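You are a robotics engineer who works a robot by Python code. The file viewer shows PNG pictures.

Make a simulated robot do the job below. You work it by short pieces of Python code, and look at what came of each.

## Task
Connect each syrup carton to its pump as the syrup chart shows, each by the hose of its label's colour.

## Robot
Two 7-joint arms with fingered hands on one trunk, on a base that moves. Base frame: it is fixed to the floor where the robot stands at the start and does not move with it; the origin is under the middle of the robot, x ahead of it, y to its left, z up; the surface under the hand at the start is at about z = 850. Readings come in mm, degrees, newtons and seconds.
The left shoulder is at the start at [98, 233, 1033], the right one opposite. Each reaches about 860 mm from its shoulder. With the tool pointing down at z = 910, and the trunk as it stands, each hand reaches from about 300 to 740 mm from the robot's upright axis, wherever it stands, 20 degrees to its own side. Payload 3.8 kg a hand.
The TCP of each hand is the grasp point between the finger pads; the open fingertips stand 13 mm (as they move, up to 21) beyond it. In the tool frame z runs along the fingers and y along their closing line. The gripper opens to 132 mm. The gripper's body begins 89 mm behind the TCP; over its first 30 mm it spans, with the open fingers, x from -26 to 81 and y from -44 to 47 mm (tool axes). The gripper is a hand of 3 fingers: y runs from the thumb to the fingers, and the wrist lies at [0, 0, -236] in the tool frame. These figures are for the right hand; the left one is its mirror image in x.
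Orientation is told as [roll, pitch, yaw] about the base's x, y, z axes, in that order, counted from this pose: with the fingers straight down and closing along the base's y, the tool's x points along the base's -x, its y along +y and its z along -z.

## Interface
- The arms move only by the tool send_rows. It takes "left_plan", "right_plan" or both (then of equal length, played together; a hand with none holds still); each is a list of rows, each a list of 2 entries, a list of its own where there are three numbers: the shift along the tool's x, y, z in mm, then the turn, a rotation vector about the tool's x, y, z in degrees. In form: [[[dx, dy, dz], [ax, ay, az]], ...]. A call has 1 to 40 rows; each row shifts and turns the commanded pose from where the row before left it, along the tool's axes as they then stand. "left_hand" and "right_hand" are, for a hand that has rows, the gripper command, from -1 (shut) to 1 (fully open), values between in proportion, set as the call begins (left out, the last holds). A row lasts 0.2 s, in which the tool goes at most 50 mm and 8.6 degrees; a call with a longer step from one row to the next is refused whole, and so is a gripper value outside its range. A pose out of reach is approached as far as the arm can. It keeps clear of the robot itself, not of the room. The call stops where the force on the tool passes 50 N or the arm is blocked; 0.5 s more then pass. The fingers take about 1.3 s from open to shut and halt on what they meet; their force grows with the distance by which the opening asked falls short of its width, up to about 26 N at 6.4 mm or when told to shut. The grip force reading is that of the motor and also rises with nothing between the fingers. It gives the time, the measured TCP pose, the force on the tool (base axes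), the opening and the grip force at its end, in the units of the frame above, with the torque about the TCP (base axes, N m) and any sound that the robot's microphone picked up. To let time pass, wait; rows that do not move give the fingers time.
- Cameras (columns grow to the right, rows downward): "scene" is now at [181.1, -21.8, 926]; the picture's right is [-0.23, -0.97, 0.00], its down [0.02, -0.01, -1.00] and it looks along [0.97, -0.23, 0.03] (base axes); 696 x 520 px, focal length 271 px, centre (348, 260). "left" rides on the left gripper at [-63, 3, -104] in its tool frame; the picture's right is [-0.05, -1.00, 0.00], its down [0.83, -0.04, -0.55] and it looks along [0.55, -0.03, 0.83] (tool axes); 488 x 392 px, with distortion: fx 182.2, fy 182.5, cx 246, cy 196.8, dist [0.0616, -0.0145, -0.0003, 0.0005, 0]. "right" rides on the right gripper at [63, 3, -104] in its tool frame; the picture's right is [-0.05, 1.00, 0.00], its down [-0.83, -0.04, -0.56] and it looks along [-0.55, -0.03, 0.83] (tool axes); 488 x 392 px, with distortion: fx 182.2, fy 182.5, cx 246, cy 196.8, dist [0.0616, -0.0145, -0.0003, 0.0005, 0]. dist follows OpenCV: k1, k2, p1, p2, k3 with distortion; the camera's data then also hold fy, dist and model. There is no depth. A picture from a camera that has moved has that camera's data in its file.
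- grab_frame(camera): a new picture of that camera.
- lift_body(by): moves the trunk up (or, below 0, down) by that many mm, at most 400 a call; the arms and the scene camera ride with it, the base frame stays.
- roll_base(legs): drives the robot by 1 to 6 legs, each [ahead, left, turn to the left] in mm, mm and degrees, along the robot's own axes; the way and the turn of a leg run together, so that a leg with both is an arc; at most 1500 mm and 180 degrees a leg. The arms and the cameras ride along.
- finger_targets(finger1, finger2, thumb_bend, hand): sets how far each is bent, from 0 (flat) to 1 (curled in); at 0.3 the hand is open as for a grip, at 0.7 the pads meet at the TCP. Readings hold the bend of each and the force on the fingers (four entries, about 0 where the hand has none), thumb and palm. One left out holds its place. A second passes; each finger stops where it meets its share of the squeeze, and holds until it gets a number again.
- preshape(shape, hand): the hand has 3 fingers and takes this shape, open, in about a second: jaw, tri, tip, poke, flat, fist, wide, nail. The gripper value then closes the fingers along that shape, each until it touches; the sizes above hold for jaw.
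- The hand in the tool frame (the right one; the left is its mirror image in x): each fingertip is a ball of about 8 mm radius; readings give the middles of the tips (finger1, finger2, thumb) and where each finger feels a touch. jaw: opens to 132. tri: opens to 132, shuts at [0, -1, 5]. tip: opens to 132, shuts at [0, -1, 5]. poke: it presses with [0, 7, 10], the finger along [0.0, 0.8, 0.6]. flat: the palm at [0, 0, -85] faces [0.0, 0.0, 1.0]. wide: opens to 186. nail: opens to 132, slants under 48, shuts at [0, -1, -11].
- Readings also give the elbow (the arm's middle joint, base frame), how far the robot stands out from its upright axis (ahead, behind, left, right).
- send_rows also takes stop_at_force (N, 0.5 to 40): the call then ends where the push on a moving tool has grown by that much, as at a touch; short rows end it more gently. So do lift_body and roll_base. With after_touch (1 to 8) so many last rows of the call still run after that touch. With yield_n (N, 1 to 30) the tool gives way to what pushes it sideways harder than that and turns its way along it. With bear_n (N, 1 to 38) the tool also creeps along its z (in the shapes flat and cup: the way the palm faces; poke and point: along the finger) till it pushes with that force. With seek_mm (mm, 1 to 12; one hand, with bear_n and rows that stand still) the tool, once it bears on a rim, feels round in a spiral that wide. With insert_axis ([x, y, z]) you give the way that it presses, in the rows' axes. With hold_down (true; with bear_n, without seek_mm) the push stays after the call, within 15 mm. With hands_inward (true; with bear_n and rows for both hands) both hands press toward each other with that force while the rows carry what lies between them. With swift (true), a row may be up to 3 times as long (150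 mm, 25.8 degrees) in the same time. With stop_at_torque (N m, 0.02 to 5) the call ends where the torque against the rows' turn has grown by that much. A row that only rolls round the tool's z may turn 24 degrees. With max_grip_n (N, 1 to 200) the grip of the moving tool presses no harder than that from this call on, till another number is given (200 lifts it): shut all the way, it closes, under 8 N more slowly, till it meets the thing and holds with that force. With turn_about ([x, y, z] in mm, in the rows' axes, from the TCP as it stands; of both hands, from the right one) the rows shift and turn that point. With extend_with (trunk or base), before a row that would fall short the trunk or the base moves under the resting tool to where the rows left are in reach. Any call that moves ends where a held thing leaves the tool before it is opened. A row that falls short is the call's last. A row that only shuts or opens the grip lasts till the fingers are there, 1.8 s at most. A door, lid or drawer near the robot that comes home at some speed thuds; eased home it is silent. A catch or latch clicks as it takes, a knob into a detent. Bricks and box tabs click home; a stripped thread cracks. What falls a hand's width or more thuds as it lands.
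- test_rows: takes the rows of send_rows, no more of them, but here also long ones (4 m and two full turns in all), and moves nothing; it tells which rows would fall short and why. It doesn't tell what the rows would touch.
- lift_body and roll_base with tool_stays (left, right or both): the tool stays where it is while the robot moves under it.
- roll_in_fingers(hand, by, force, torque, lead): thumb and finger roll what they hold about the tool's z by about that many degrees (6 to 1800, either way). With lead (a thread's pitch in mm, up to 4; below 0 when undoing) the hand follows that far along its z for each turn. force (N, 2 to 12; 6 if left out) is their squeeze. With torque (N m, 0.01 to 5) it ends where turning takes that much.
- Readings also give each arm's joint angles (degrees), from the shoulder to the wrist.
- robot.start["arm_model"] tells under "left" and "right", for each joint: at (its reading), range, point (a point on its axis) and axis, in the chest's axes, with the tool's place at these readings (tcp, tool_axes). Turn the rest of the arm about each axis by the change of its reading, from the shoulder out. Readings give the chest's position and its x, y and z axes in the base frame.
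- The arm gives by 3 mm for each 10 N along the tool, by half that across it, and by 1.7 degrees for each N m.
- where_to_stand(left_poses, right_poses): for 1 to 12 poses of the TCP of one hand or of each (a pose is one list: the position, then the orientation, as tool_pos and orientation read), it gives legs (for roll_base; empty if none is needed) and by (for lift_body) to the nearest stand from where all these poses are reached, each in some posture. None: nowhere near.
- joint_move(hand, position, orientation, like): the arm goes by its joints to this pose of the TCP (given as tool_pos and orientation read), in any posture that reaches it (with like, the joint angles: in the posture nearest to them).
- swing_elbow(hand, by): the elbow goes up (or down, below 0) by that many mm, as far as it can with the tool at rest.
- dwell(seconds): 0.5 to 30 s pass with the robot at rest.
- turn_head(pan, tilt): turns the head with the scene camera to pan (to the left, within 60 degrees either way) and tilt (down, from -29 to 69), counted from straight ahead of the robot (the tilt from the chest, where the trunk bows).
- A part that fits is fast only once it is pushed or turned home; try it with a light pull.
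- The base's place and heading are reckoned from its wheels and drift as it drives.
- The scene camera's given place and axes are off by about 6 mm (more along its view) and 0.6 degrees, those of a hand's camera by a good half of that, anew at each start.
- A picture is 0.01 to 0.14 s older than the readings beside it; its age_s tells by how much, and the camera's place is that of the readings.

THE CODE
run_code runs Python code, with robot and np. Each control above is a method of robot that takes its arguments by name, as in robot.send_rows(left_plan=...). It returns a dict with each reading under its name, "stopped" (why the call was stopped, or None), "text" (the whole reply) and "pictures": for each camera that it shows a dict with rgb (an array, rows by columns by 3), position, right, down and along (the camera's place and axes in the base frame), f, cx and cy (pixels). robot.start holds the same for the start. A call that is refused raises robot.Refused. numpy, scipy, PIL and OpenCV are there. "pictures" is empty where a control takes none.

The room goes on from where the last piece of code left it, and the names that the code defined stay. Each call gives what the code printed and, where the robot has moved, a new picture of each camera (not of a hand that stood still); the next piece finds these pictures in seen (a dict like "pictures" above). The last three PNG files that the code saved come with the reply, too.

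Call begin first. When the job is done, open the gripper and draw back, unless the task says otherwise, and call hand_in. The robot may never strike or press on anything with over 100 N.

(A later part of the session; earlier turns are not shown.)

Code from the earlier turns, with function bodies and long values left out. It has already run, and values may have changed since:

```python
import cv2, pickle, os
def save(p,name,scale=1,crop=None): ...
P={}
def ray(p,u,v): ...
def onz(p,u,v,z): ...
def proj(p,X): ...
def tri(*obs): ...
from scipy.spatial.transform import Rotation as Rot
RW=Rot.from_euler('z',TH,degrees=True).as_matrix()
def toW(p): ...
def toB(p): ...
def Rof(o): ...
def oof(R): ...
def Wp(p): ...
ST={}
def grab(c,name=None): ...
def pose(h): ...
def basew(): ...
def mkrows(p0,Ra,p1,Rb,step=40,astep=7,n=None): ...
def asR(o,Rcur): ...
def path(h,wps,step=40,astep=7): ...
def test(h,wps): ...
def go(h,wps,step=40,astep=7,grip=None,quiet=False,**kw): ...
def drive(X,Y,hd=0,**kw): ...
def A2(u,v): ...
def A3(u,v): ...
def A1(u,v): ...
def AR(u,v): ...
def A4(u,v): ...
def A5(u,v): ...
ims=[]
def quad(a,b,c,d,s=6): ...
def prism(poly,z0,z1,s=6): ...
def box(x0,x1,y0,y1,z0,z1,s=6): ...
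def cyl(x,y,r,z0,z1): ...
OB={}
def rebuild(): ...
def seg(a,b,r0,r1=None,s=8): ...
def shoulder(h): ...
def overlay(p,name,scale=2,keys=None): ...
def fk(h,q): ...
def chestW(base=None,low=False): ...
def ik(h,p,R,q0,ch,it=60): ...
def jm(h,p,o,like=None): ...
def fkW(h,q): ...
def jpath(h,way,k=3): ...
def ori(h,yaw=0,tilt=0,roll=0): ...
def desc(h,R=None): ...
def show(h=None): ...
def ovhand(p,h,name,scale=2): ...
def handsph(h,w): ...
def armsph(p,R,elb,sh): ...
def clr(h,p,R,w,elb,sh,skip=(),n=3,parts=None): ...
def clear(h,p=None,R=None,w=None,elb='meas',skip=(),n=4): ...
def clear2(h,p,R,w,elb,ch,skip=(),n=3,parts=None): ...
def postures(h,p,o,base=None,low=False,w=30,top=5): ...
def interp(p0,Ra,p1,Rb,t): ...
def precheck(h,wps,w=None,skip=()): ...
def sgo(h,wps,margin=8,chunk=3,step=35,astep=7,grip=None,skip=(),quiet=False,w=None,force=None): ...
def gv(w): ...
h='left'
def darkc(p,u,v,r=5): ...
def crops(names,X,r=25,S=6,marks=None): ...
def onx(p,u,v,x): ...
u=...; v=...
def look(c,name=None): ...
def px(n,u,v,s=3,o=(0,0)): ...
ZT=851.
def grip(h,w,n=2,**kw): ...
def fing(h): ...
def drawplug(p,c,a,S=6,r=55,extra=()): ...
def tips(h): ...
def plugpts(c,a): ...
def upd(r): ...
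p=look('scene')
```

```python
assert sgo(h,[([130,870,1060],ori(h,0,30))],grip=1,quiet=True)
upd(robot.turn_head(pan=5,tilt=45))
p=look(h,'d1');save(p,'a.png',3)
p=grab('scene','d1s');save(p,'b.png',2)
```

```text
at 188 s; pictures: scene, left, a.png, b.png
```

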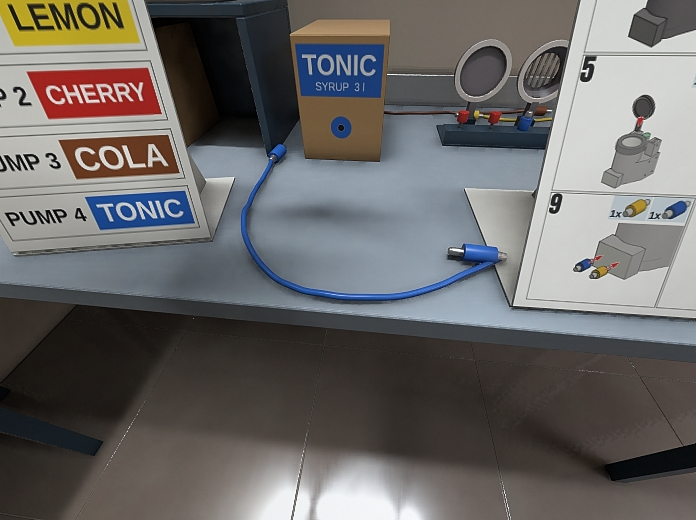

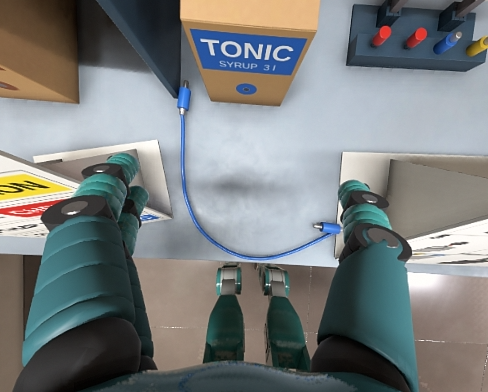

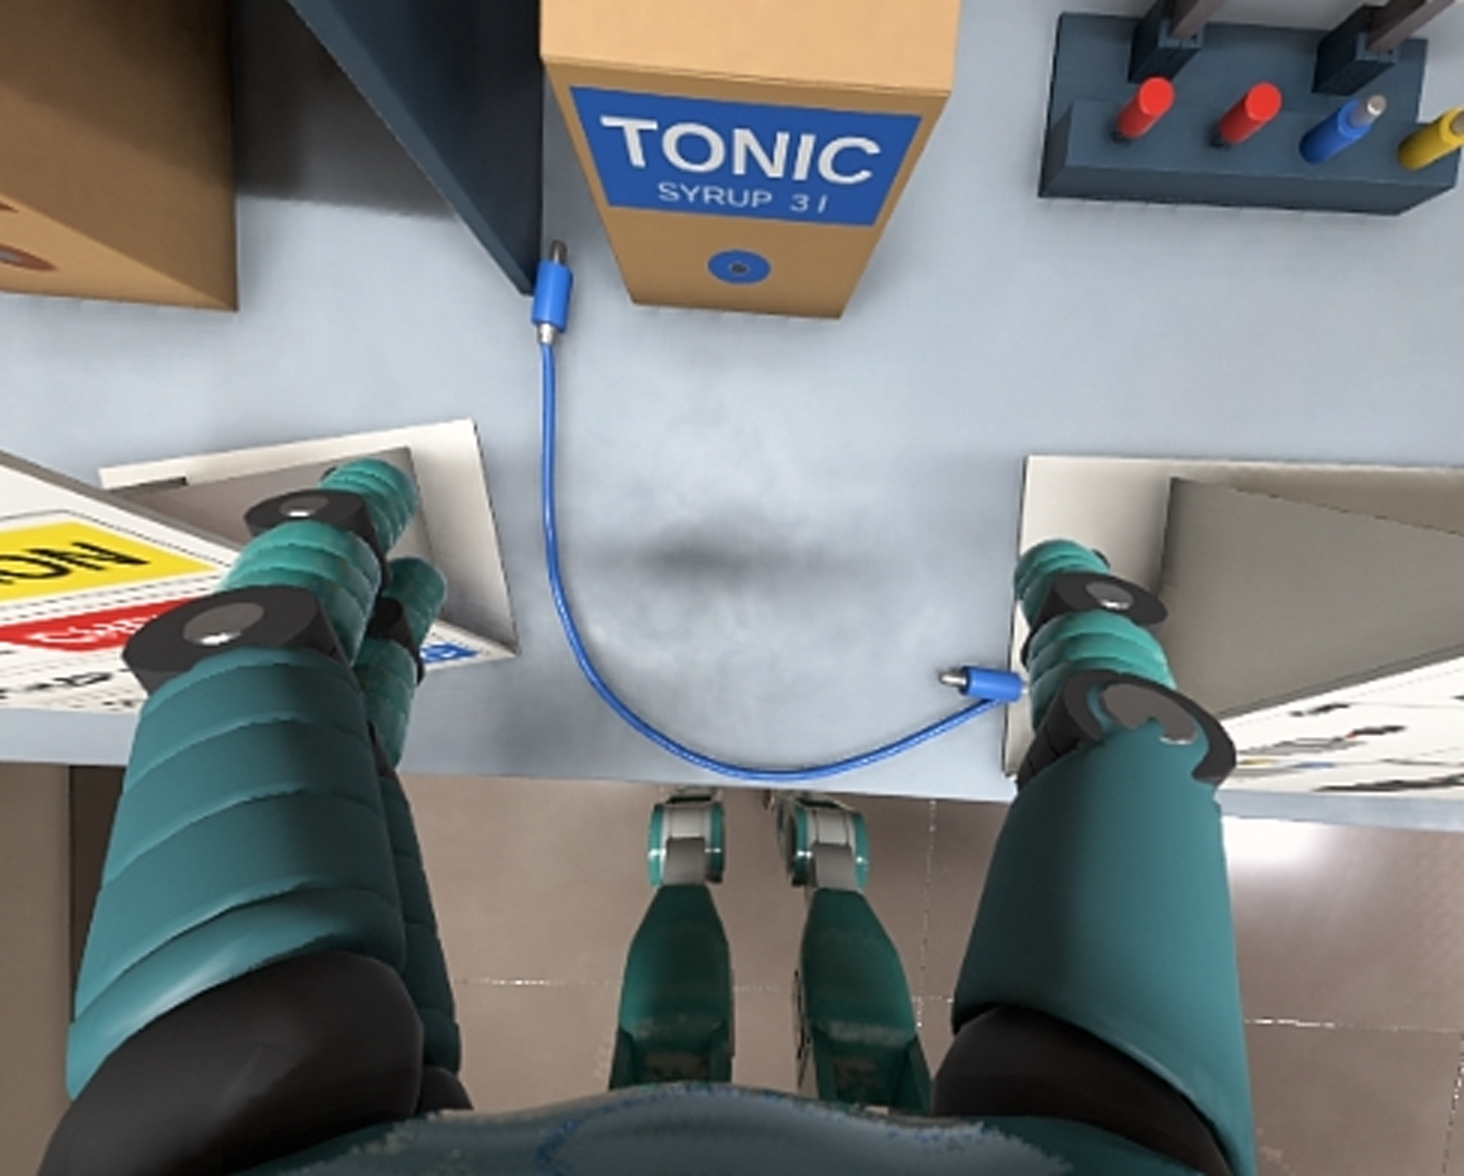

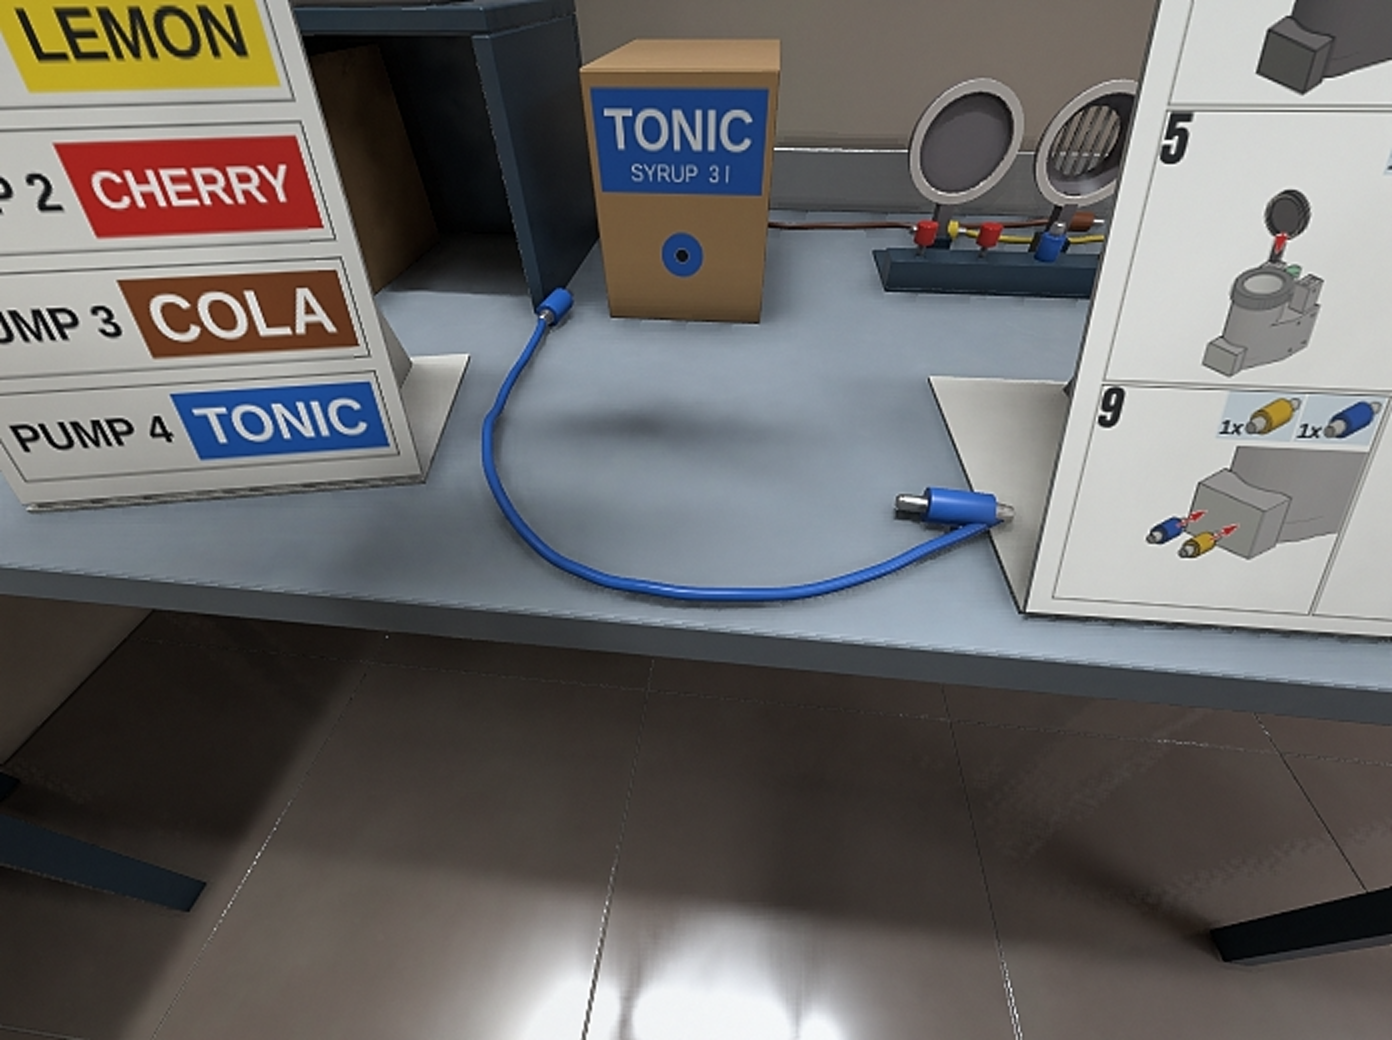

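```python
CAL=[]
def calsnap(h):
    p=look(h);CAL.append((h,p,pose(h)))
for pp,o in [([170,873,950],(0,55,0)),([190,915,950],(-30,50,0)),([190,825,950],(30,50,0)),([180,873,950],(0,50,30)),([180,873,960],(0,50,-30)),([200,873,930],(0,35,0)),([140,873,950],(0,75,0)),([140,850,1020],(10,65,0)),([190,850,1000],(45,45,-20)),([170,890,1000],(-45,45,20))]:
    if sgo(h,[(pp,ori(h,*o))],quiet=True,margin=15,grip=gv(100)): calsnap(h)
assert sgo(h,[([120,900,1150],ori(h,0,45)),([50,1100,1280],ori(h,0,45))],quiet=True)
SC=[]
for pan,tilt in[(0,30),(35,30),(-25,30),(10,5),(10,55)]:
    robot.turn_head(pan=pan,tilt=tilt);SC.append(look('scene'))
def rect(p,o,e1,e2,n1,n2,s):
    u,v=np.meshgrid(np.arange(n1),np.arange(n2));X=np.array(o)+u.reshape(-1,1)*s*np.array(e1)+v.reshape(-1,1)*s*np.array(e2)
    q=proj(p,X).astype(np.float32).reshape(n2,n1,2)
    return cv2.remap(p['rgb'],q[...,0],q[...,1],cv2.INTER_CUBIC)
ims=[rect(p,(267,945,1015),(0,-1,0),(0,0,-1),280,340,.5) for p in [c[1] for c in CAL]+SC]
while len(ims)%5: ims.append(ims[0]*0)
save(np.vstack([np.hstack(ims[i:i+5]) for i in range(0,len(ims),5)]),'a.png');print(len(CAL))
```

```text
ABORT predicted [((2, 'body', 'chart'), [103.0, 63.0, -115.0, 122.0, -162.0, 36.0, 9.0])] 0
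left pos [180.7 893.6 949.8] yaw/tilt/roll [-15.3  52.6   0.4] F [-0.1  0.   0.5] w 98.5 gf 0.0 elb [ -19. 1151. 1306.] q [ 113.   48. -124.  125. -162.   57.   35.]
    clear [(41, 'fing', 'chart'), (44, 'body', 'chart'), (50, 'fing', 'tonic')]
9
at 236 s; pictures: scene, left, a.png
```

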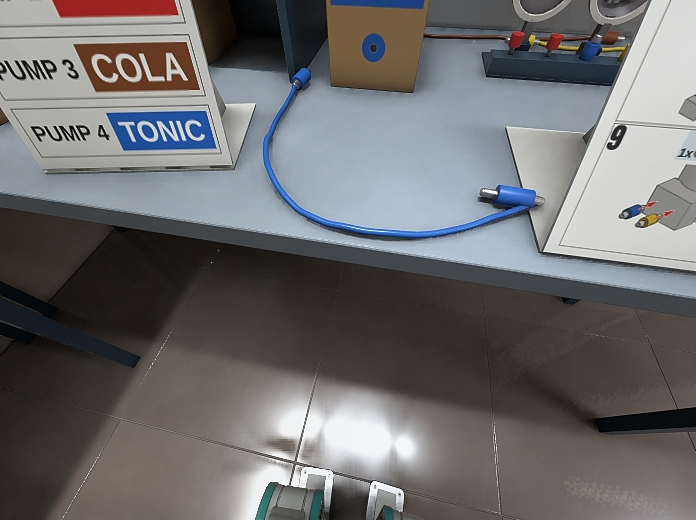

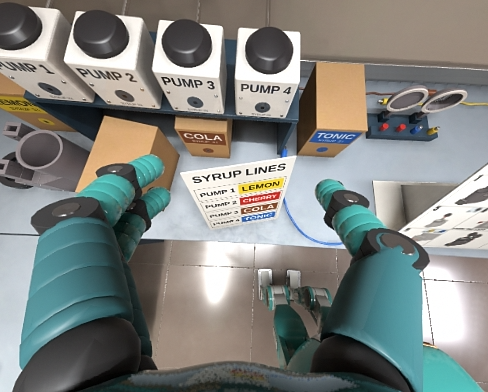

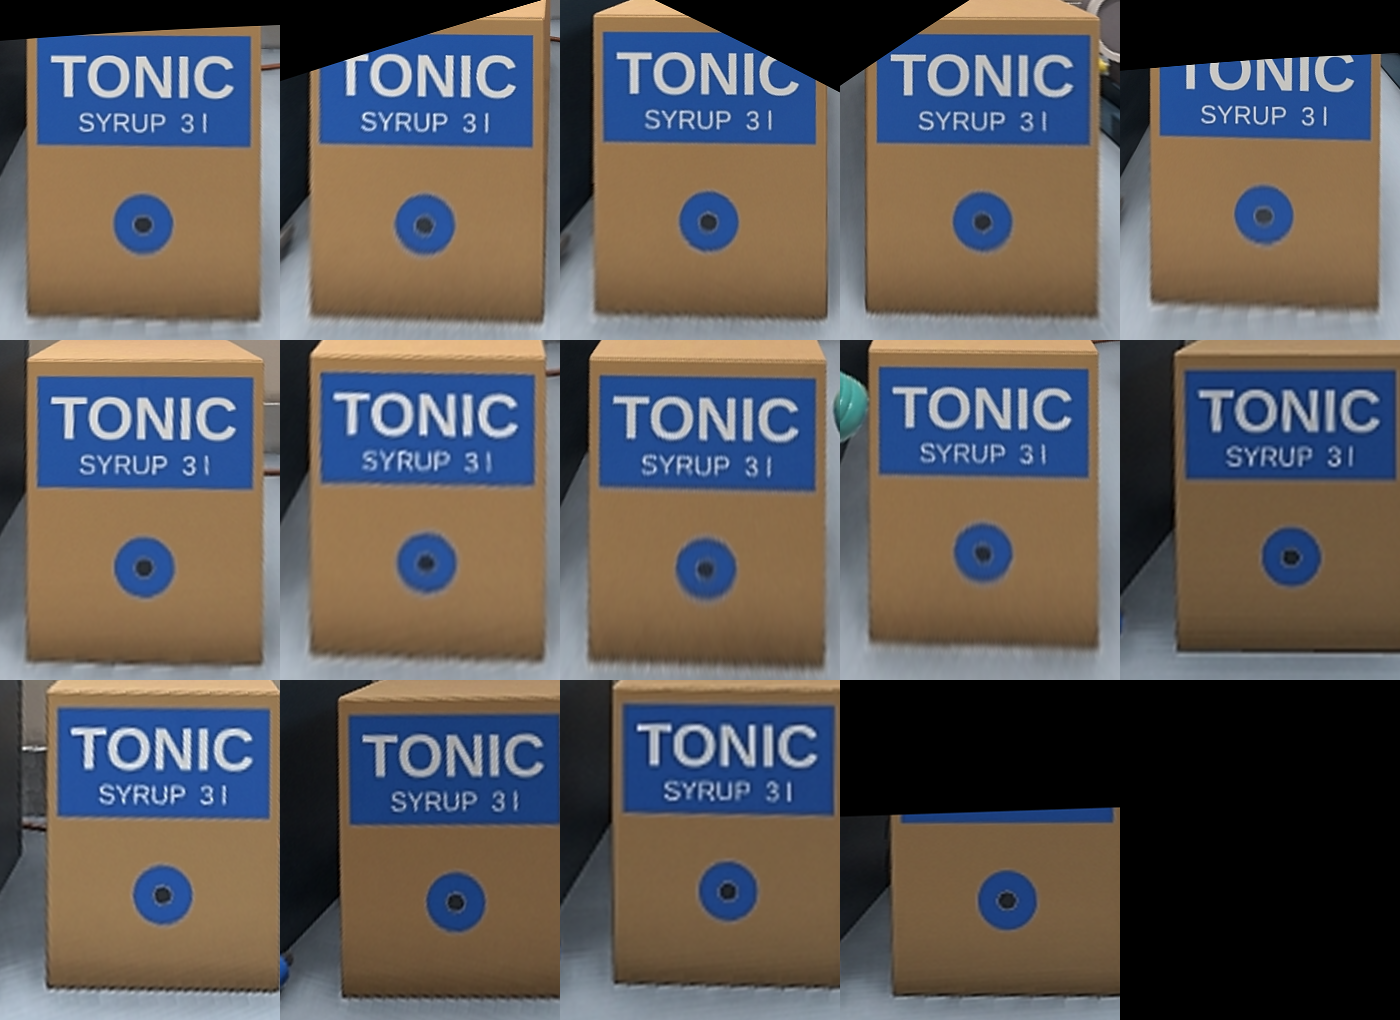

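```python
from scipy.optimize import least_squares
def match(ref,im,c,rx,ry,sr=22):
    t=ref[c[1]-ry:c[1]+ry,c[0]-rx:c[0]+rx]
    big=cv2.copyMakeBorder(im,60,60,60,60,0);a=big[60+c[1]-ry-sr:60+c[1]+ry+sr,60+c[0]-rx-sr:60+c[0]+rx+sr]
    m=cv2.matchTemplate(a.astype(np.float32),t.astype(np.float32),cv2.TM_CCOEFF_NORMED);_,mx,_,(x,y)=cv2.minMaxLoc(m)
    if not(0<x<2*sr and 0<y<2*sr): return None
    sub=lambda a,b,c:(a-c)/(2*(a-2*b+c))
    return c[0]+x-sr+sub(*m[y,x-1:x+2]),c[1]+y-sr+sub(*m[y-1:y+2,x]),mx
views=[('left',c[1]) for c in CAL]+[('scene',s) for s in SC]
ref=ims[5];feat=[((144,227),36,36),((100,126),26,14),((192,126),24,14),((72,78),24,26),((215,78),26,26),((45,140),14,16),((245,141),14,16),((145,78),26,26)]
obs=[]
for vi,(cam,p) in enumerate(views):
    for fi,(c,rx,ry) in enumerate(feat):
        m=match(ref,ims[vi],c,rx,ry,26)
        if m and m[2]>0.88:
            X=np.array([267,945-m[0]*.5,1015-m[1]*.5]);obs.append((vi,fi,proj(p,X)[0]))
print(len(obs))
def corr(p,d):
    q=dict(p);M=np.stack([p['right'],p['down'],p['along']],1)
    M2=M@Rot.from_rotvec(np.radians(d[3:6])).as_matrix();q['position']=p['position']+M@d[:3]
    q['right'],q['down'],q['along']=M2.T;return q
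def res(x):
    d={'left':x[:6],'scene':x[6:12]};X0,Y0,Z0,yaw=x[12:16];r=[]
    F=x[16:16+2*len(feat)].reshape(-1,2)
    vs=[corr(p,d[c]) for c,p in views]
    for vi,fi,uv in obs:
        dy=F[fi,0]-875;r+=list((proj(vs[vi],[X0-dy*np.radians(yaw),F[fi,0],F[fi,1]])[0]-uv)/0.5)
    return np.r_[r,x[:3]/3.5,x[3:6]/.35,x[6:9]/6,x[9:12]/.6,Y0,Z0]
x0=np.r_[np.zeros(12),267,0,0,0,np.array([[945-c[0]*.5,1015-c[1]*.5] for c,_,_ in feat]).ravel()]
sol=least_squares(res,x0,loss='soft_l1');x=sol.x
np.set_printoptions(precision=2)
print('left',x[:6],'scene',x[6:12],'plane',x[12:16],'port',x[16:18],'rms px',np.sqrt(np.mean(res(x)[:2*len(obs)]**2))*.5)
C=np.linalg.inv(sol.jac.T@sol.jac);print(np.sqrt(np.diag(C))[:18])
rr=res(x)[:2*len(obs)].reshape(-1,2)*.5
for vi in range(len(views)): print(vi,rr[[o[0]==vi for o in obs]].mean(0),end='; ')
np.set_printoptions(precision=1)
```

```text
83
left [ 3.18 -0.34  2.05  0.19 -0.09 -0.57] scene [-4.05  0.14 -2.99 -0.62 -0.84 -0.14] plane [270.4   -0.     0.    -0.13] port [870.99 900.48] rms px 0.6016787898986691
[0.68 0.78 0.69 0.18 0.16 0.25 1.95 1.91 0.68 0.25 0.26 0.09 0.33 1.   1.   0.5  0.27 0.58]
0 [ 0.54 -0.83]; 1 [1.12 0.18]; 2 [-0.82 -0.04]; 3 [-1.55  0.29]; 4 [-0.49  0.74]; 5 [-0.09 -0.19]; 6 [-0.68  0.48]; 7 [ 0.3  -0.19]; 8 [ 0.44 -0.02]; 9 [0.34 0.14]; 10 [-0.03 -0.08]; code41:36: RuntimeWarning: Mean of empty slice.
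  for vi in range(len(views)): print(vi,rr[[o[0]==vi for o in obs]].mean(0),end='; ')
numpy/_core/_methods.py:136: RuntimeWarning: invalid value encountered in divide
  ret = um.true_divide(
11 [nan nan]; 12 [-0.13  0.08]; 13 [ 0.34 -0.3 ];
at 236 s; pictures: none, as the robot has not moved
```

```python
CORR={'left':x[:6].copy(),'scene':x[6:12].copy(),'right':np.zeros(6)}
def grab(c,name=None):
    r=robot.grab_frame(camera=c); upd(r)
    p=corr(Wp(r['pictures'][c]),CORR[c])
    if name: P[name]=p
    return p
HUE={'blue':(218,22,.5),'yellow':(51,11,.55),'red':(0,16,.55),'brown':(18,12,.42)}
def cmap(rgb,col):
    hsv=cv2.cvtColor(rgb.astype(np.float32)/255,cv2.COLOR_RGB2HSV);h0,dh,s0=HUE[col]
    d=np.abs((hsv[...,0]-h0+180)%360-180)
    m=np.clip((hsv[...,1]-s0)/.2,-1,1);m=np.minimum(m,np.clip((dh-d)/5,-1,1))
    teal=(np.abs(hsv[...,0]-172)<24)&(hsv[...,1]>.3)
    m[teal]=-0.05;return m
def axis(yaw,pit=0): y,q=np.radians([yaw,pit]);return np.array([np.cos(y)*np.cos(q),np.sin(y)*np.cos(q),np.sin(q)])
from scipy.optimize import minimize
class Fit:
    def __init__(s,p,c,col,r=55,S=4):
        s.p=p;s.S=S;u,v=proj(p,c)[0];s.o=np.array([int(u)-r,int(v)-r])
        im=cv2.copyMakeBorder(p['rgb'],300,300,300,300,0)[s.o[1]+300:s.o[1]+300+2*r,s.o[0]+300:s.o[0]+300+2*r]
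        s.m=cmap(cv2.resize(im,None,fx=S,fy=S,interpolation=cv2.INTER_LINEAR),col)
    def score(s,c,a):
        q=((proj(s.p,plugpts(c,a)['body'])-s.o+.5)*s.S-.5).astype(np.float32)
        k=np.zeros(s.m.shape,np.uint8);cv2.fillConvexPoly(k,(cv2.convexHull(q)*16).round().astype(np.int32),255,cv2.LINE_AA,4)
        return float((k*s.m).sum())/255/s.S**2
def findplug(p,xy,yaw,col,z=None,rad=16,dyaw=40):
    z=ZT+9 if z is None else z
    F=Fit(p,[xy[0],xy[1],z],col);f=lambda x:-F.score([x[0],x[1],z],axis(x[2]))
    g=[(f(x),x) for x in[(xy[0]+a,xy[1]+b,yaw+c) for a in np.arange(-rad,rad+1,4) for b in np.arange(-rad,rad+1,4) for c in np.linspace(-dyaw,dyaw,5)]]
    x0=np.array(min(g)[1]);r=minimize(f,x0,method='Nelder-Mead',options=dict(initial_simplex=np.vstack([x0,x0+np.diag([2,2,8])]),xatol=.05,fatol=.05))
    c=np.array([r.x[0],r.x[1],z]);print('plug',c,'yaw %.1f score %.0f'%(r.x[2],-r.fun));return c,r.x[2]
for k in('tonic',): OB[k]=box(270,449,812,931,851,1002)
rebuild()
robot.turn_head(pan=0,tilt=40)
pB=onz(*px('d1',992,683),860);print(pB)
assert sgo(h,[([80,880,1150],ori(h,40,20)),([75,790,960],ori(h,85,-10))],grip=gv(45))
p=look(h,'e1');c,yw=findplug(p,pB,85,'blue');save(drawplug(p,c,axis(yw),5,45),'a.png')
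```

```text
[ 61.5 713.2 860. ]
left pos [ 73.9 789.5 961. ] yaw/tilt/roll [ 85.1 -10.    0.2] F [-0.5 -0.4  0.3] w 45.1 gf 0.1 elb [  -7. 1079. 1327.] q [ 117.   37. -106.  101.  -64.   52.   70.]
    clear [(74, 'fing', 'spare'), (79, 'cam', 'spare'), (85, 'body', 'spare')]
plug [ 61.1 709.5 860. ] yaw 83.2 score 92
at 246 s; pictures: scene, left, a.png
```

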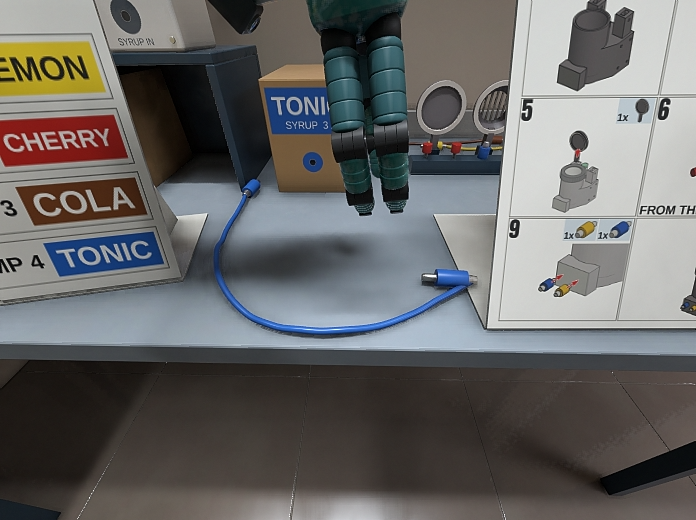

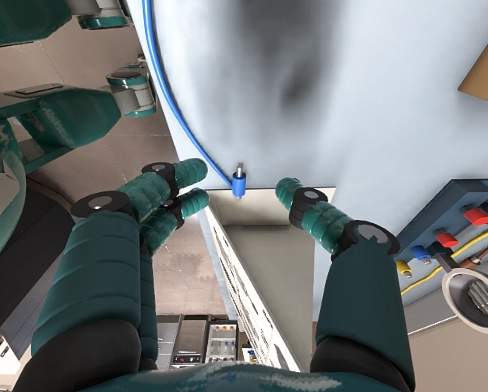

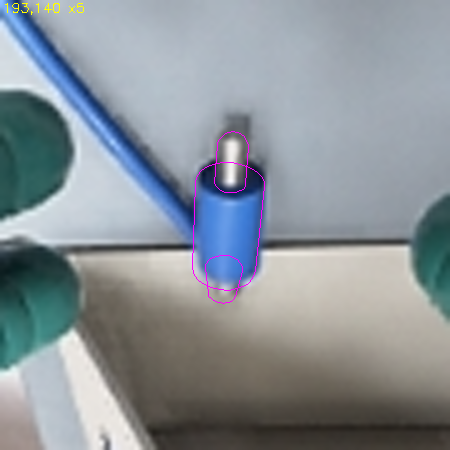

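```python
Rg=ori(h,85,-14)
assert sgo(h,[([62,735,915],Rg)],grip=gv(60),quiet=True)
print(precheck(h,[([62,722,870],Rg)],skip=()))
go(h,[([62,722.5,885],Rg)],step=10,quiet=True,stop_at_force=4)
r=go(h,[([62,722.5,868.8],Rg)],step=4,stop_at_force=3)
grip(h,0,n=8,max_grip_n=6);fing(h)
p=grab(h);save(p,'a.png',3,(170,120,320,260))
```

```text
([((6, 'fing', 'spare'), [109.0, 24.0, -109.0, 93.0, -72.0, 41.0, 76.0])], 0)
left pos [ 64.3 723.4 869.2] yaw/tilt/roll [ 85.2 -14.    0. ] F [-0.2 -0.9  0.2] w 59.2 gf 0.1 elb [  14. 1021. 1269.] q [ 110.   24. -110.   93.  -70.   41.   75.]
    clear [(7, 'fing', 'spare'), (11, 'cam', 'spare'), (23, 'body', 'spare')]
 w 10.1 gf 5.8 ff [0.0, 3.5, 0.0, 0.0, 5.6, 0.0] tips [[-11.3, 4.7, 5.4], [12.3, 0.9, 5.0], [-0.4, -24.1, 3.7]] touch [None, [10.4, -3.5, 7.9], [1.0, -17.7, 5.2]]
at 254 s; pictures: scene, left, a.png
```

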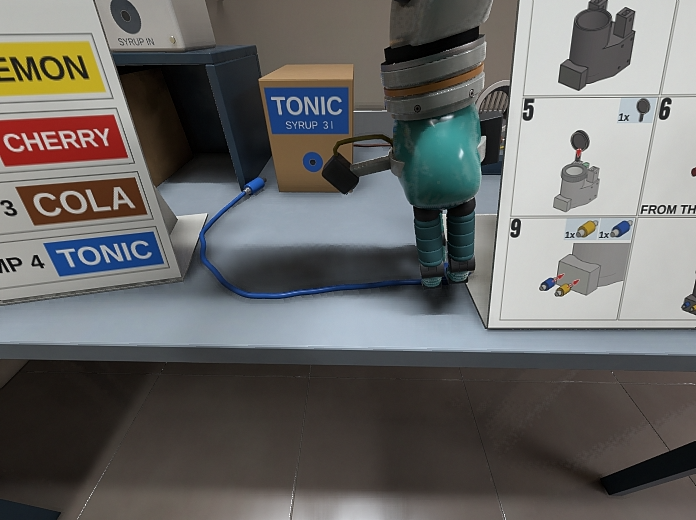

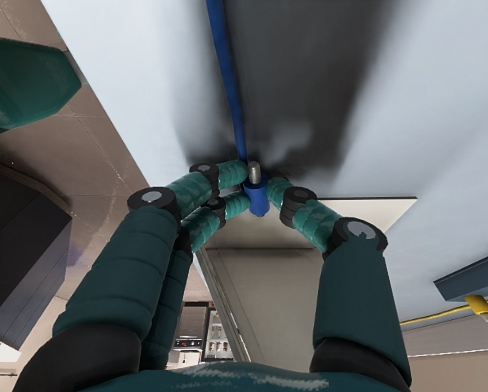

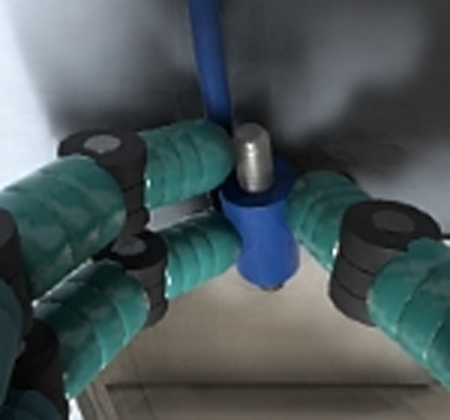

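```python
wps=[([70,745,873],ori(h,85,-14)),([105,795,873],ori(h,60,-14)),([135,800,872],ori(h,0,-14))]
pc=precheck(h,wps);print(pc)
go(h,wps,step=25,quiet=True);fing(h)
go(h,[([135,800,869],None)],step=3,quiet=True)
grip(h,45,n=4)
assert sgo(h,[([125,800,925],ori(h,0,8))])
p=look(h,'e2');c,yw=findplug(p,(122,800),0,'blue');save(drawplug(p,c,axis(yw),4,55),'a.png')
```

```text
([((27, 'fing', 'spare'), [109.0, 27.0, -111.0, 95.0, -71.0, 41.0, 73.0]), ((40, 'cam', 'spare'), [101.0, 33.0, -104.0, 87.0, -65.0, 54.0, 33.0]), ((26, 'cam', 'tonic'), [97.0, 21.0, -97.0, 62.0, -65.0, 78.0, -35.0])], 0)
 w 8.6 gf 4.6 ff [1.5, 1.8, 0.1, 0.0, 4.9, 0.0] tips [[-12.0, 2.2, 4.7], [11.7, -1.7, 3.9], [0.3, -22.1, 3.1]] touch [[-9.6, 0.3, 13.1], [6.8, -3.2, 13.0], [2.0, -17.7, 8.6]]
ABORT None 11.20463866393255 0.2544742327815667 []
left pos [130.6 800.  890.3] yaw/tilt/roll [-0.  -3.   0.1] F [-0.4 -1.2 -0.5] w 45.3 gf 0.0 elb [  18. 1052. 1233.] q [102.  27. -98.  79. -74.  69. -22.]
    clear [(50, 'cam', 'tonic'), (65, 'body', 'spare'), (66, 'fing', 'spare')]
Traceback (most recent call last):
  File "code44", line 7, in <module>
    assert sgo(h,[([125,800,925],ori(h,0,8))])
           ~~~^^^^^^^^^^^^^^^^^^^^^^^^^^^^^^^^
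AssertionError
at 264 s; pictures: scene, right, left
```

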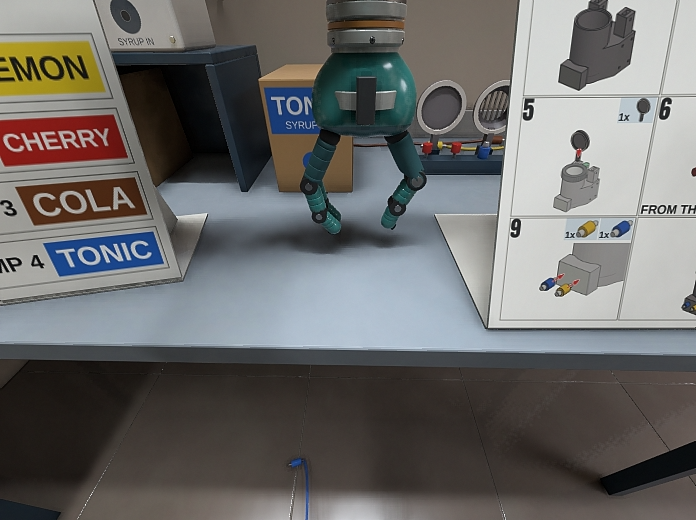

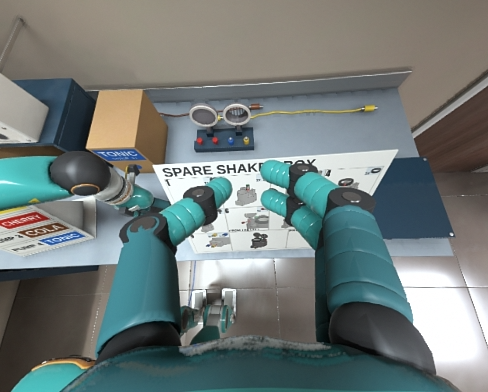

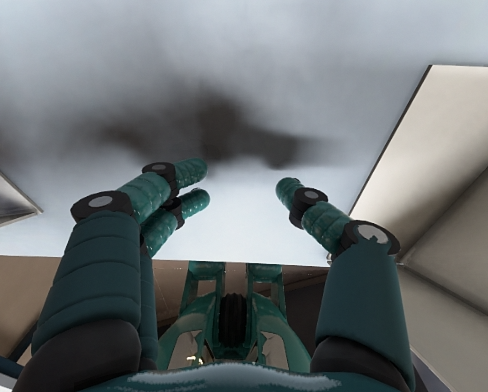

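```python
assert sgo(h,[([110,810,980],ori(h,0,15)),([60,900,1150],ori(h,0,35)),([20,1000,1250],ori(h,0,45))],quiet=True)
upd(robot.turn_head(pan=0,tilt=69))
p=look('scene','f1');print(ST['trunk travel left (down, up)'],ST['chest position'],ST['head pan, tilt'],p['position'])
```

```text
[-482.0, -1.0] [960.5, 822.8, 1184.8] [0.1, 57.2] [-150.4  811.9 1030.6]
at 272 s; pictures: scene, left
```

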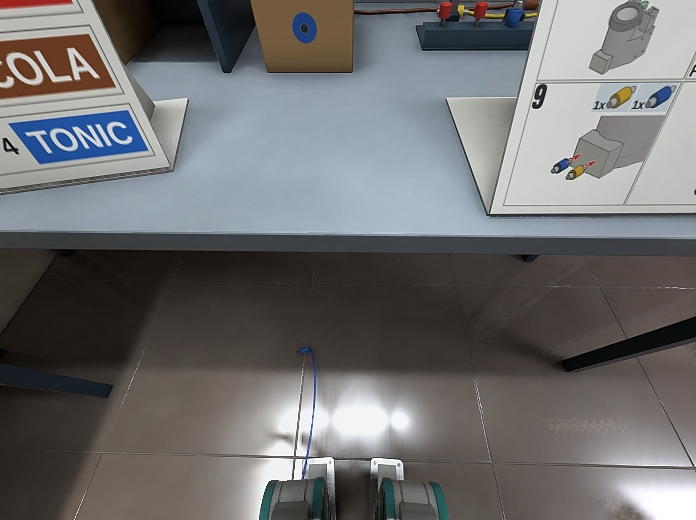

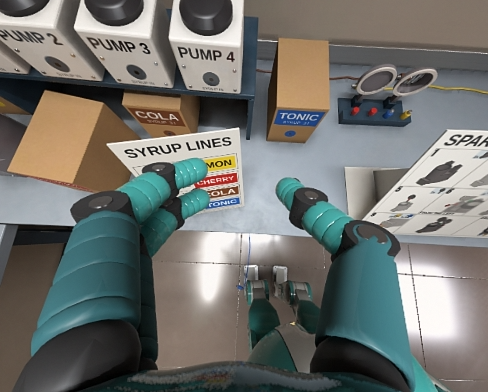

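```python
p=P['f1'];print([onz(p,u,v,5).round() for u,v in[(304,350),(315,390),(310,440),(304,478)]],'foot',onz(p,307,459,30),onz(p,334,459,30))
assert sgo(h,[([-40,1130,1180],ori(h,0,30))],quiet=True)
p=look(h,'f2');
u,v=proj(p,[-330,930,0])[0];print(u,v);save(p,'a.png',8,(int(u)-50,int(v)-50,int(u)+50,int(v)+40));print(int(u)-50,int(v)-50)
```

```text
[array([101., 989.,   5.]), array([-33., 938.,   5.]), array([-177.,  943.,    5.]), array([-271.,  953.,    5.])] foot [-223.5  944.9   30. ] [-222.7  864.2   30. ]
ABORT None 71.75400957630588 6.302868448882276 ['left hand out of reach, approached as far as the arm can: row 1 (row 1: joint 1, 4 at its end (1 is at the shoulder); short by 19.0 mm and 1.0 degrees)']
left pos [ -14.4 1071.8 1213.3] yaw/tilt/roll [ 0.1 36.3 -0.2] F [ 0.2  0.3 -0.7] w 45.3 gf 0.0 elb [-285. 1337. 1344.] q [ 163.  105. -112.  144.  -77.   83.  -22.]
    clear [(166, 'fing', 'chart'), (267, 'body', 'chart'), (272, 'fing', 'pump4')]
Traceback (most recent call last):
  File "code46", line 3, in <module>
    assert sgo(h,[([-40,1130,1180],ori(h,0,30))],quiet=True)
           ~~~^^^^^^^^^^^^^^^^^^^^^^^^^^^^^^^^^^^^^^^^^^^^^^
AssertionError
at 274 s; pictures: scene, left
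```

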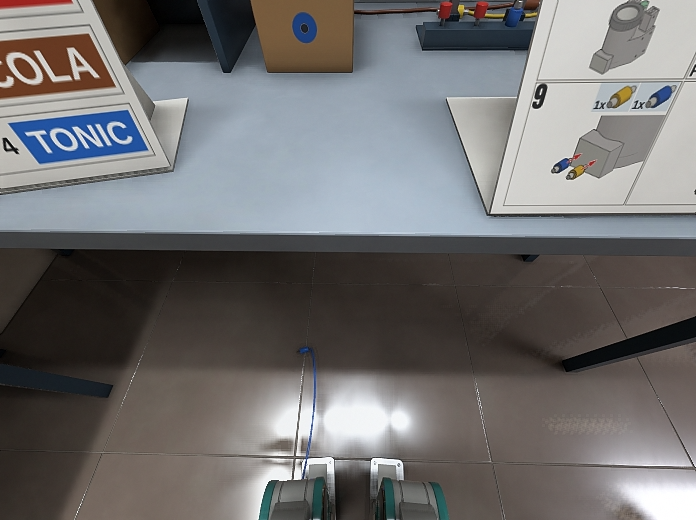

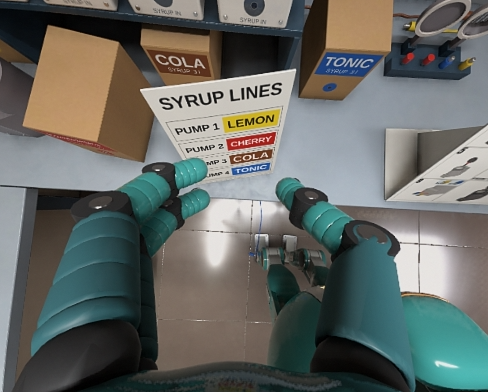

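```python
p=grab(h,'f2');print(onz(p,252,254,9));save(p,'a.png',8,(225,205,305,285))
assert sgo(h,[([80,1050,1260],ori(h,0,45))],quiet=True)
drive(-335,720,0)
drive(-800,720,0)
upd(robot.turn_head(pan=10,tilt=50))
```

```text
[-359.   967.2    9. ]
base [-334.5  718.4   -0.2] None
base [-799.   718.5   -0.5] None
at 282 s; pictures: scene, right, left, a.png
```

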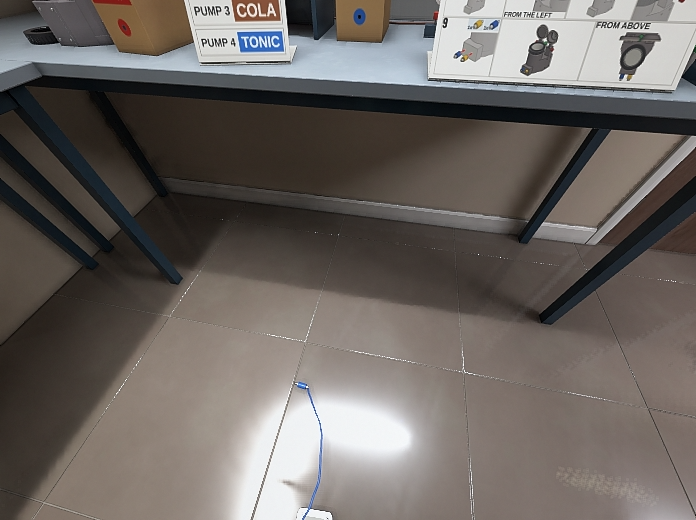

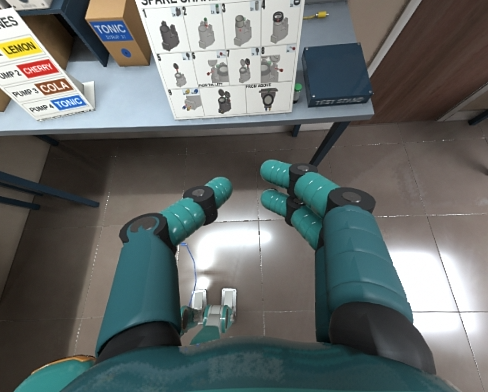

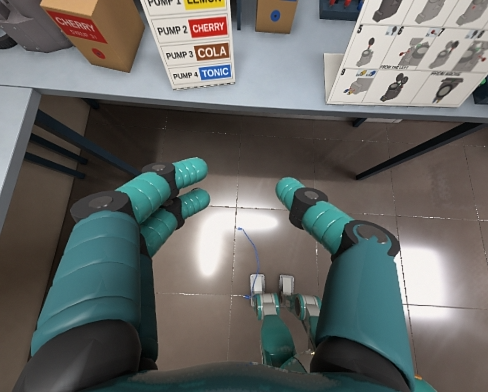

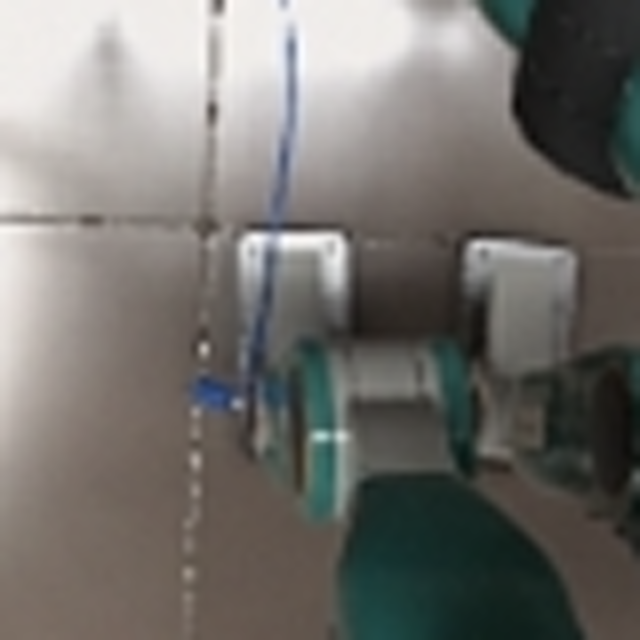

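```python
p=look('scene');pf=onz(p,302,385,9);print(pf)
r=robot.where_to_stand(left_poses=[list(toB([pf[0],pf[1],14]))+list(oof(RW@ori(h,60,3)))]);print(r['text'])
r=upd(robot.lift_body(by=-300));show();print(ST['trunk travel left (down, up)'],toW(ST['chest position']),ST['chest axes'],ST['stands out'])
```

```text
[-381.5  955.1    9. ]
legs: [[150.0, 0.0, 0.0]]
by: -400.0
left pos [-389.2  958.9  961.6] yaw/tilt/roll [-0.6 44.9 -0.2] F [-0.  -0.4  0.6] w 45.3 gf 0.1 elb [-526. 1221.  989.] q [131.  93. -22. 141. -74. 112. -10.]
    clear [(435, 'fing', 'chart'), (460, 'fing', 'spare'), (516, 'cam', 'chart')]
right pos [-427.8  434.6  986. ] yaw/tilt/roll [-0.4 50.6  0.1] F [0.5 0.4 0.4] w 19.5 gf 0.1 elb [-711.  185. 1010.] q [117. 127.  -9. 142. -64.  88. -28.]
    clear [(438, 'fing', 'spare'), (457, 'fing', 'stand'), (531, 'cam', 'spare')]
[-182.0, 299.0] [-719.5  717.3  889. ] [[0.2556, -0.7311, -0.6326], [0.944, 0.33, 0.0], [0.2088, -0.5972, 0.7745]] [434.0, 304.0, 577.0, 603.0]
at 288 s; pictures: scene, right, left
```

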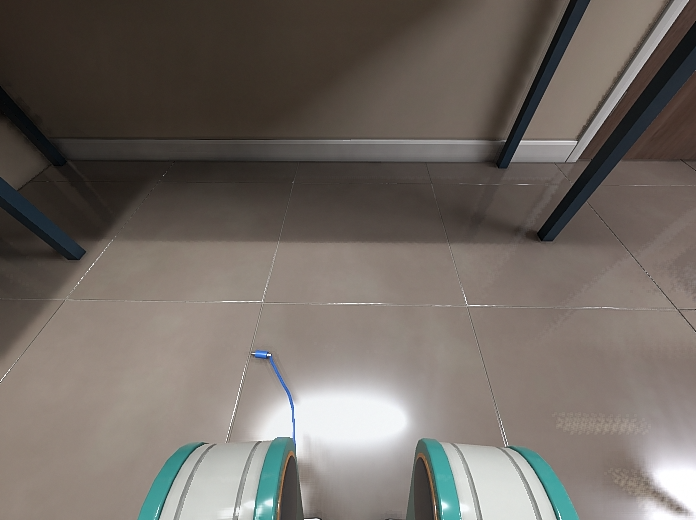

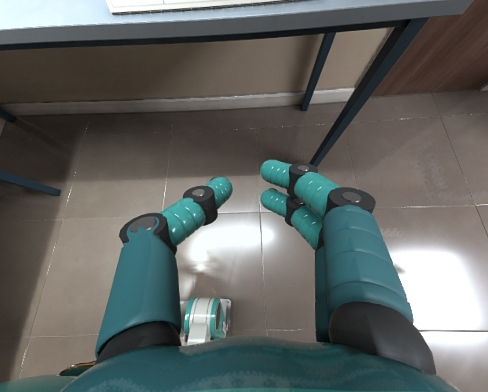

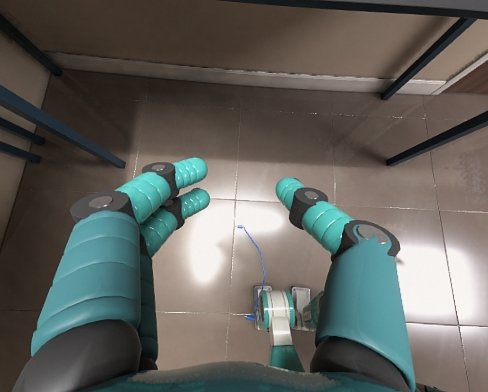

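```python
go('left',[([-330,1000,850],ori('left',0,30)),([-370,1000,520],ori('left',30,10))],quiet=True)
go('right',[([-350,430,850],ori('right',0,40))],quiet=True)
r=upd(robot.lift_body(by=-182));show();print(ST['trunk travel left (down, up)'],toW(ST['chest position']),shoulder('left'))
test('left',[([-381,955,100],ori(h,85,3)),([-381,955,12],ori(h,85,3))]);
```

```text
left pos [-368.5  999.2  338.3] yaw/tilt/roll [30.   9.9  0. ] F [0.3 0.1 1.3] w 45.3 gf 0.1 elb [-528. 1250.  599.] q [  54.   81.  -28.  142. -127.   89.   11.]
    clear [(504, 'fore', 'chart'), (506, 'body', 'chart'), (525, 'cam', 'chart')]
right pos [-347.7  432.5  721.3] yaw/tilt/roll [-0.6 39.1  0.1] F [-0.1 -1.   0.5] w 19.5 gf 0.0 elb [-719.  234.  881.] q [103. 147. -15. 144. -61.  63. -37.]
    clear [(361, 'fing', 'spare'), (363, 'cam', 'spare'), (389, 'fing', 'stand')]
[0.0, 481.0] [-667.9  717.9  710.6] [-624.1  950.7  708.7]
every row is in reach
left fingertips at the last pose, as now bent (base frame): [[1094.0, 931.0, 8.0], [1071.0, 925.0, 7.0], [1098.0, 868.0, 9.0]]
at 296 s; pictures: scene, right, left
```

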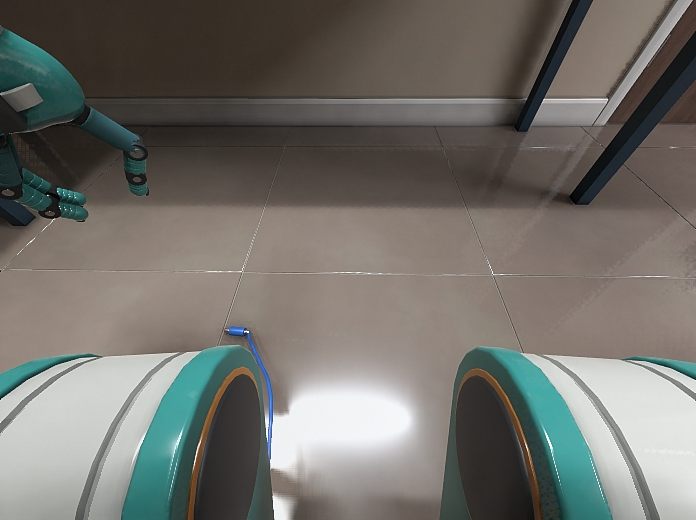

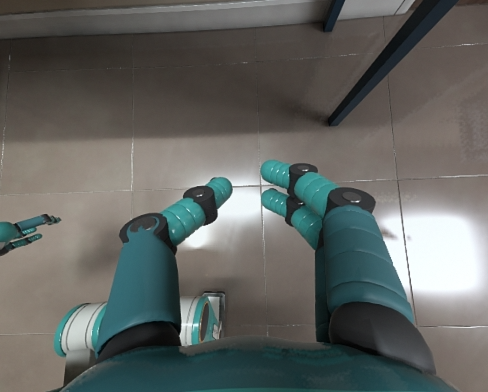

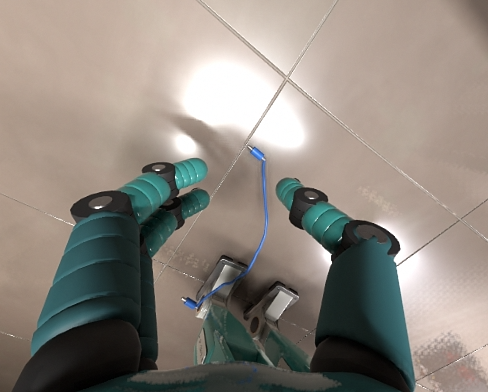

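```python
p=look(h);c,yw=findplug(p,onz(p,257,153,9)[:2],85,'blue',z=9)
go(h,[([c[0],c[1]-5,70],ori(h,yw,3))],quiet=True)
p=look(h);c,yw=findplug(p,c[:2],yw,'blue',z=9,rad=8);i1=drawplug(p,c,axis(yw),4,50)
def graspxy(c,yw,tilt,back=0.5):
    "TCP xy so that the rear fingertip stands `back` mm behind the body's rear edge"
    t=np.radians(tilt);return c[:2]+axis(yw)[:2]*(-15-back+12*np.cos(t)-4.8*np.sin(t))
g=graspxy(c,yw,3,0)
go(h,[([*g,28],ori(h,yw,3))],step=20,quiet=True)
r=go(h,[([*g,5],ori(h,yw,3))],step=1.5,stop_at_force=2);fing(h)
p=look(h);c,yw=findplug(p,c[:2],yw,'blue',z=9,rad=4);i2=drawplug(p,c,axis(yw),4,50,tips(h));print(tips(h))
save(np.hstack([i1,i2]),'a.png')
```

```text
plug [-381.7  955.7    9. ] yaw 85.0 score 18
plug [-382.8  950.5    9. ] yaw 84.5 score 431
left pos [-384.1  947.3   15.3] yaw/tilt/roll [84.6  3.   0.1] F [-0.1  0.1  0.4] w 45.3 gf 0.0 elb [-578. 1107.  406.] q [  50.   38.  -40.   82. -155.   66.   40.]
    clear [(640, 'upper', 'chart'), (642, 'upper', 'spare'), (706, 'fore', 'chart')]
STOPPED stopped in row 11 (left hand): the force on the tool changed by as much as was asked; the commanded pose now lies on the row's line, as far along as the tool got
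 w 45.3 gf 0.0 ff [0.0, 0.7, 0.0, 0.0, 0.0, 0.0] tips [[-12.1, 29.5, 5.5], [12.5, 31.8, 5.5], [-0.4, -32.3, 4.5]] touch [None, [16.6, 30.5, 13.9], None]
plug [-382.5  951.5    9. ] yaw 84.1 score 784
[[-412.4  962.4   10.5]
 [-415.4  937.8   10.1]
 [-352.   944.9   10.8]]
at 304 s; pictures: scene, left, a.png
```

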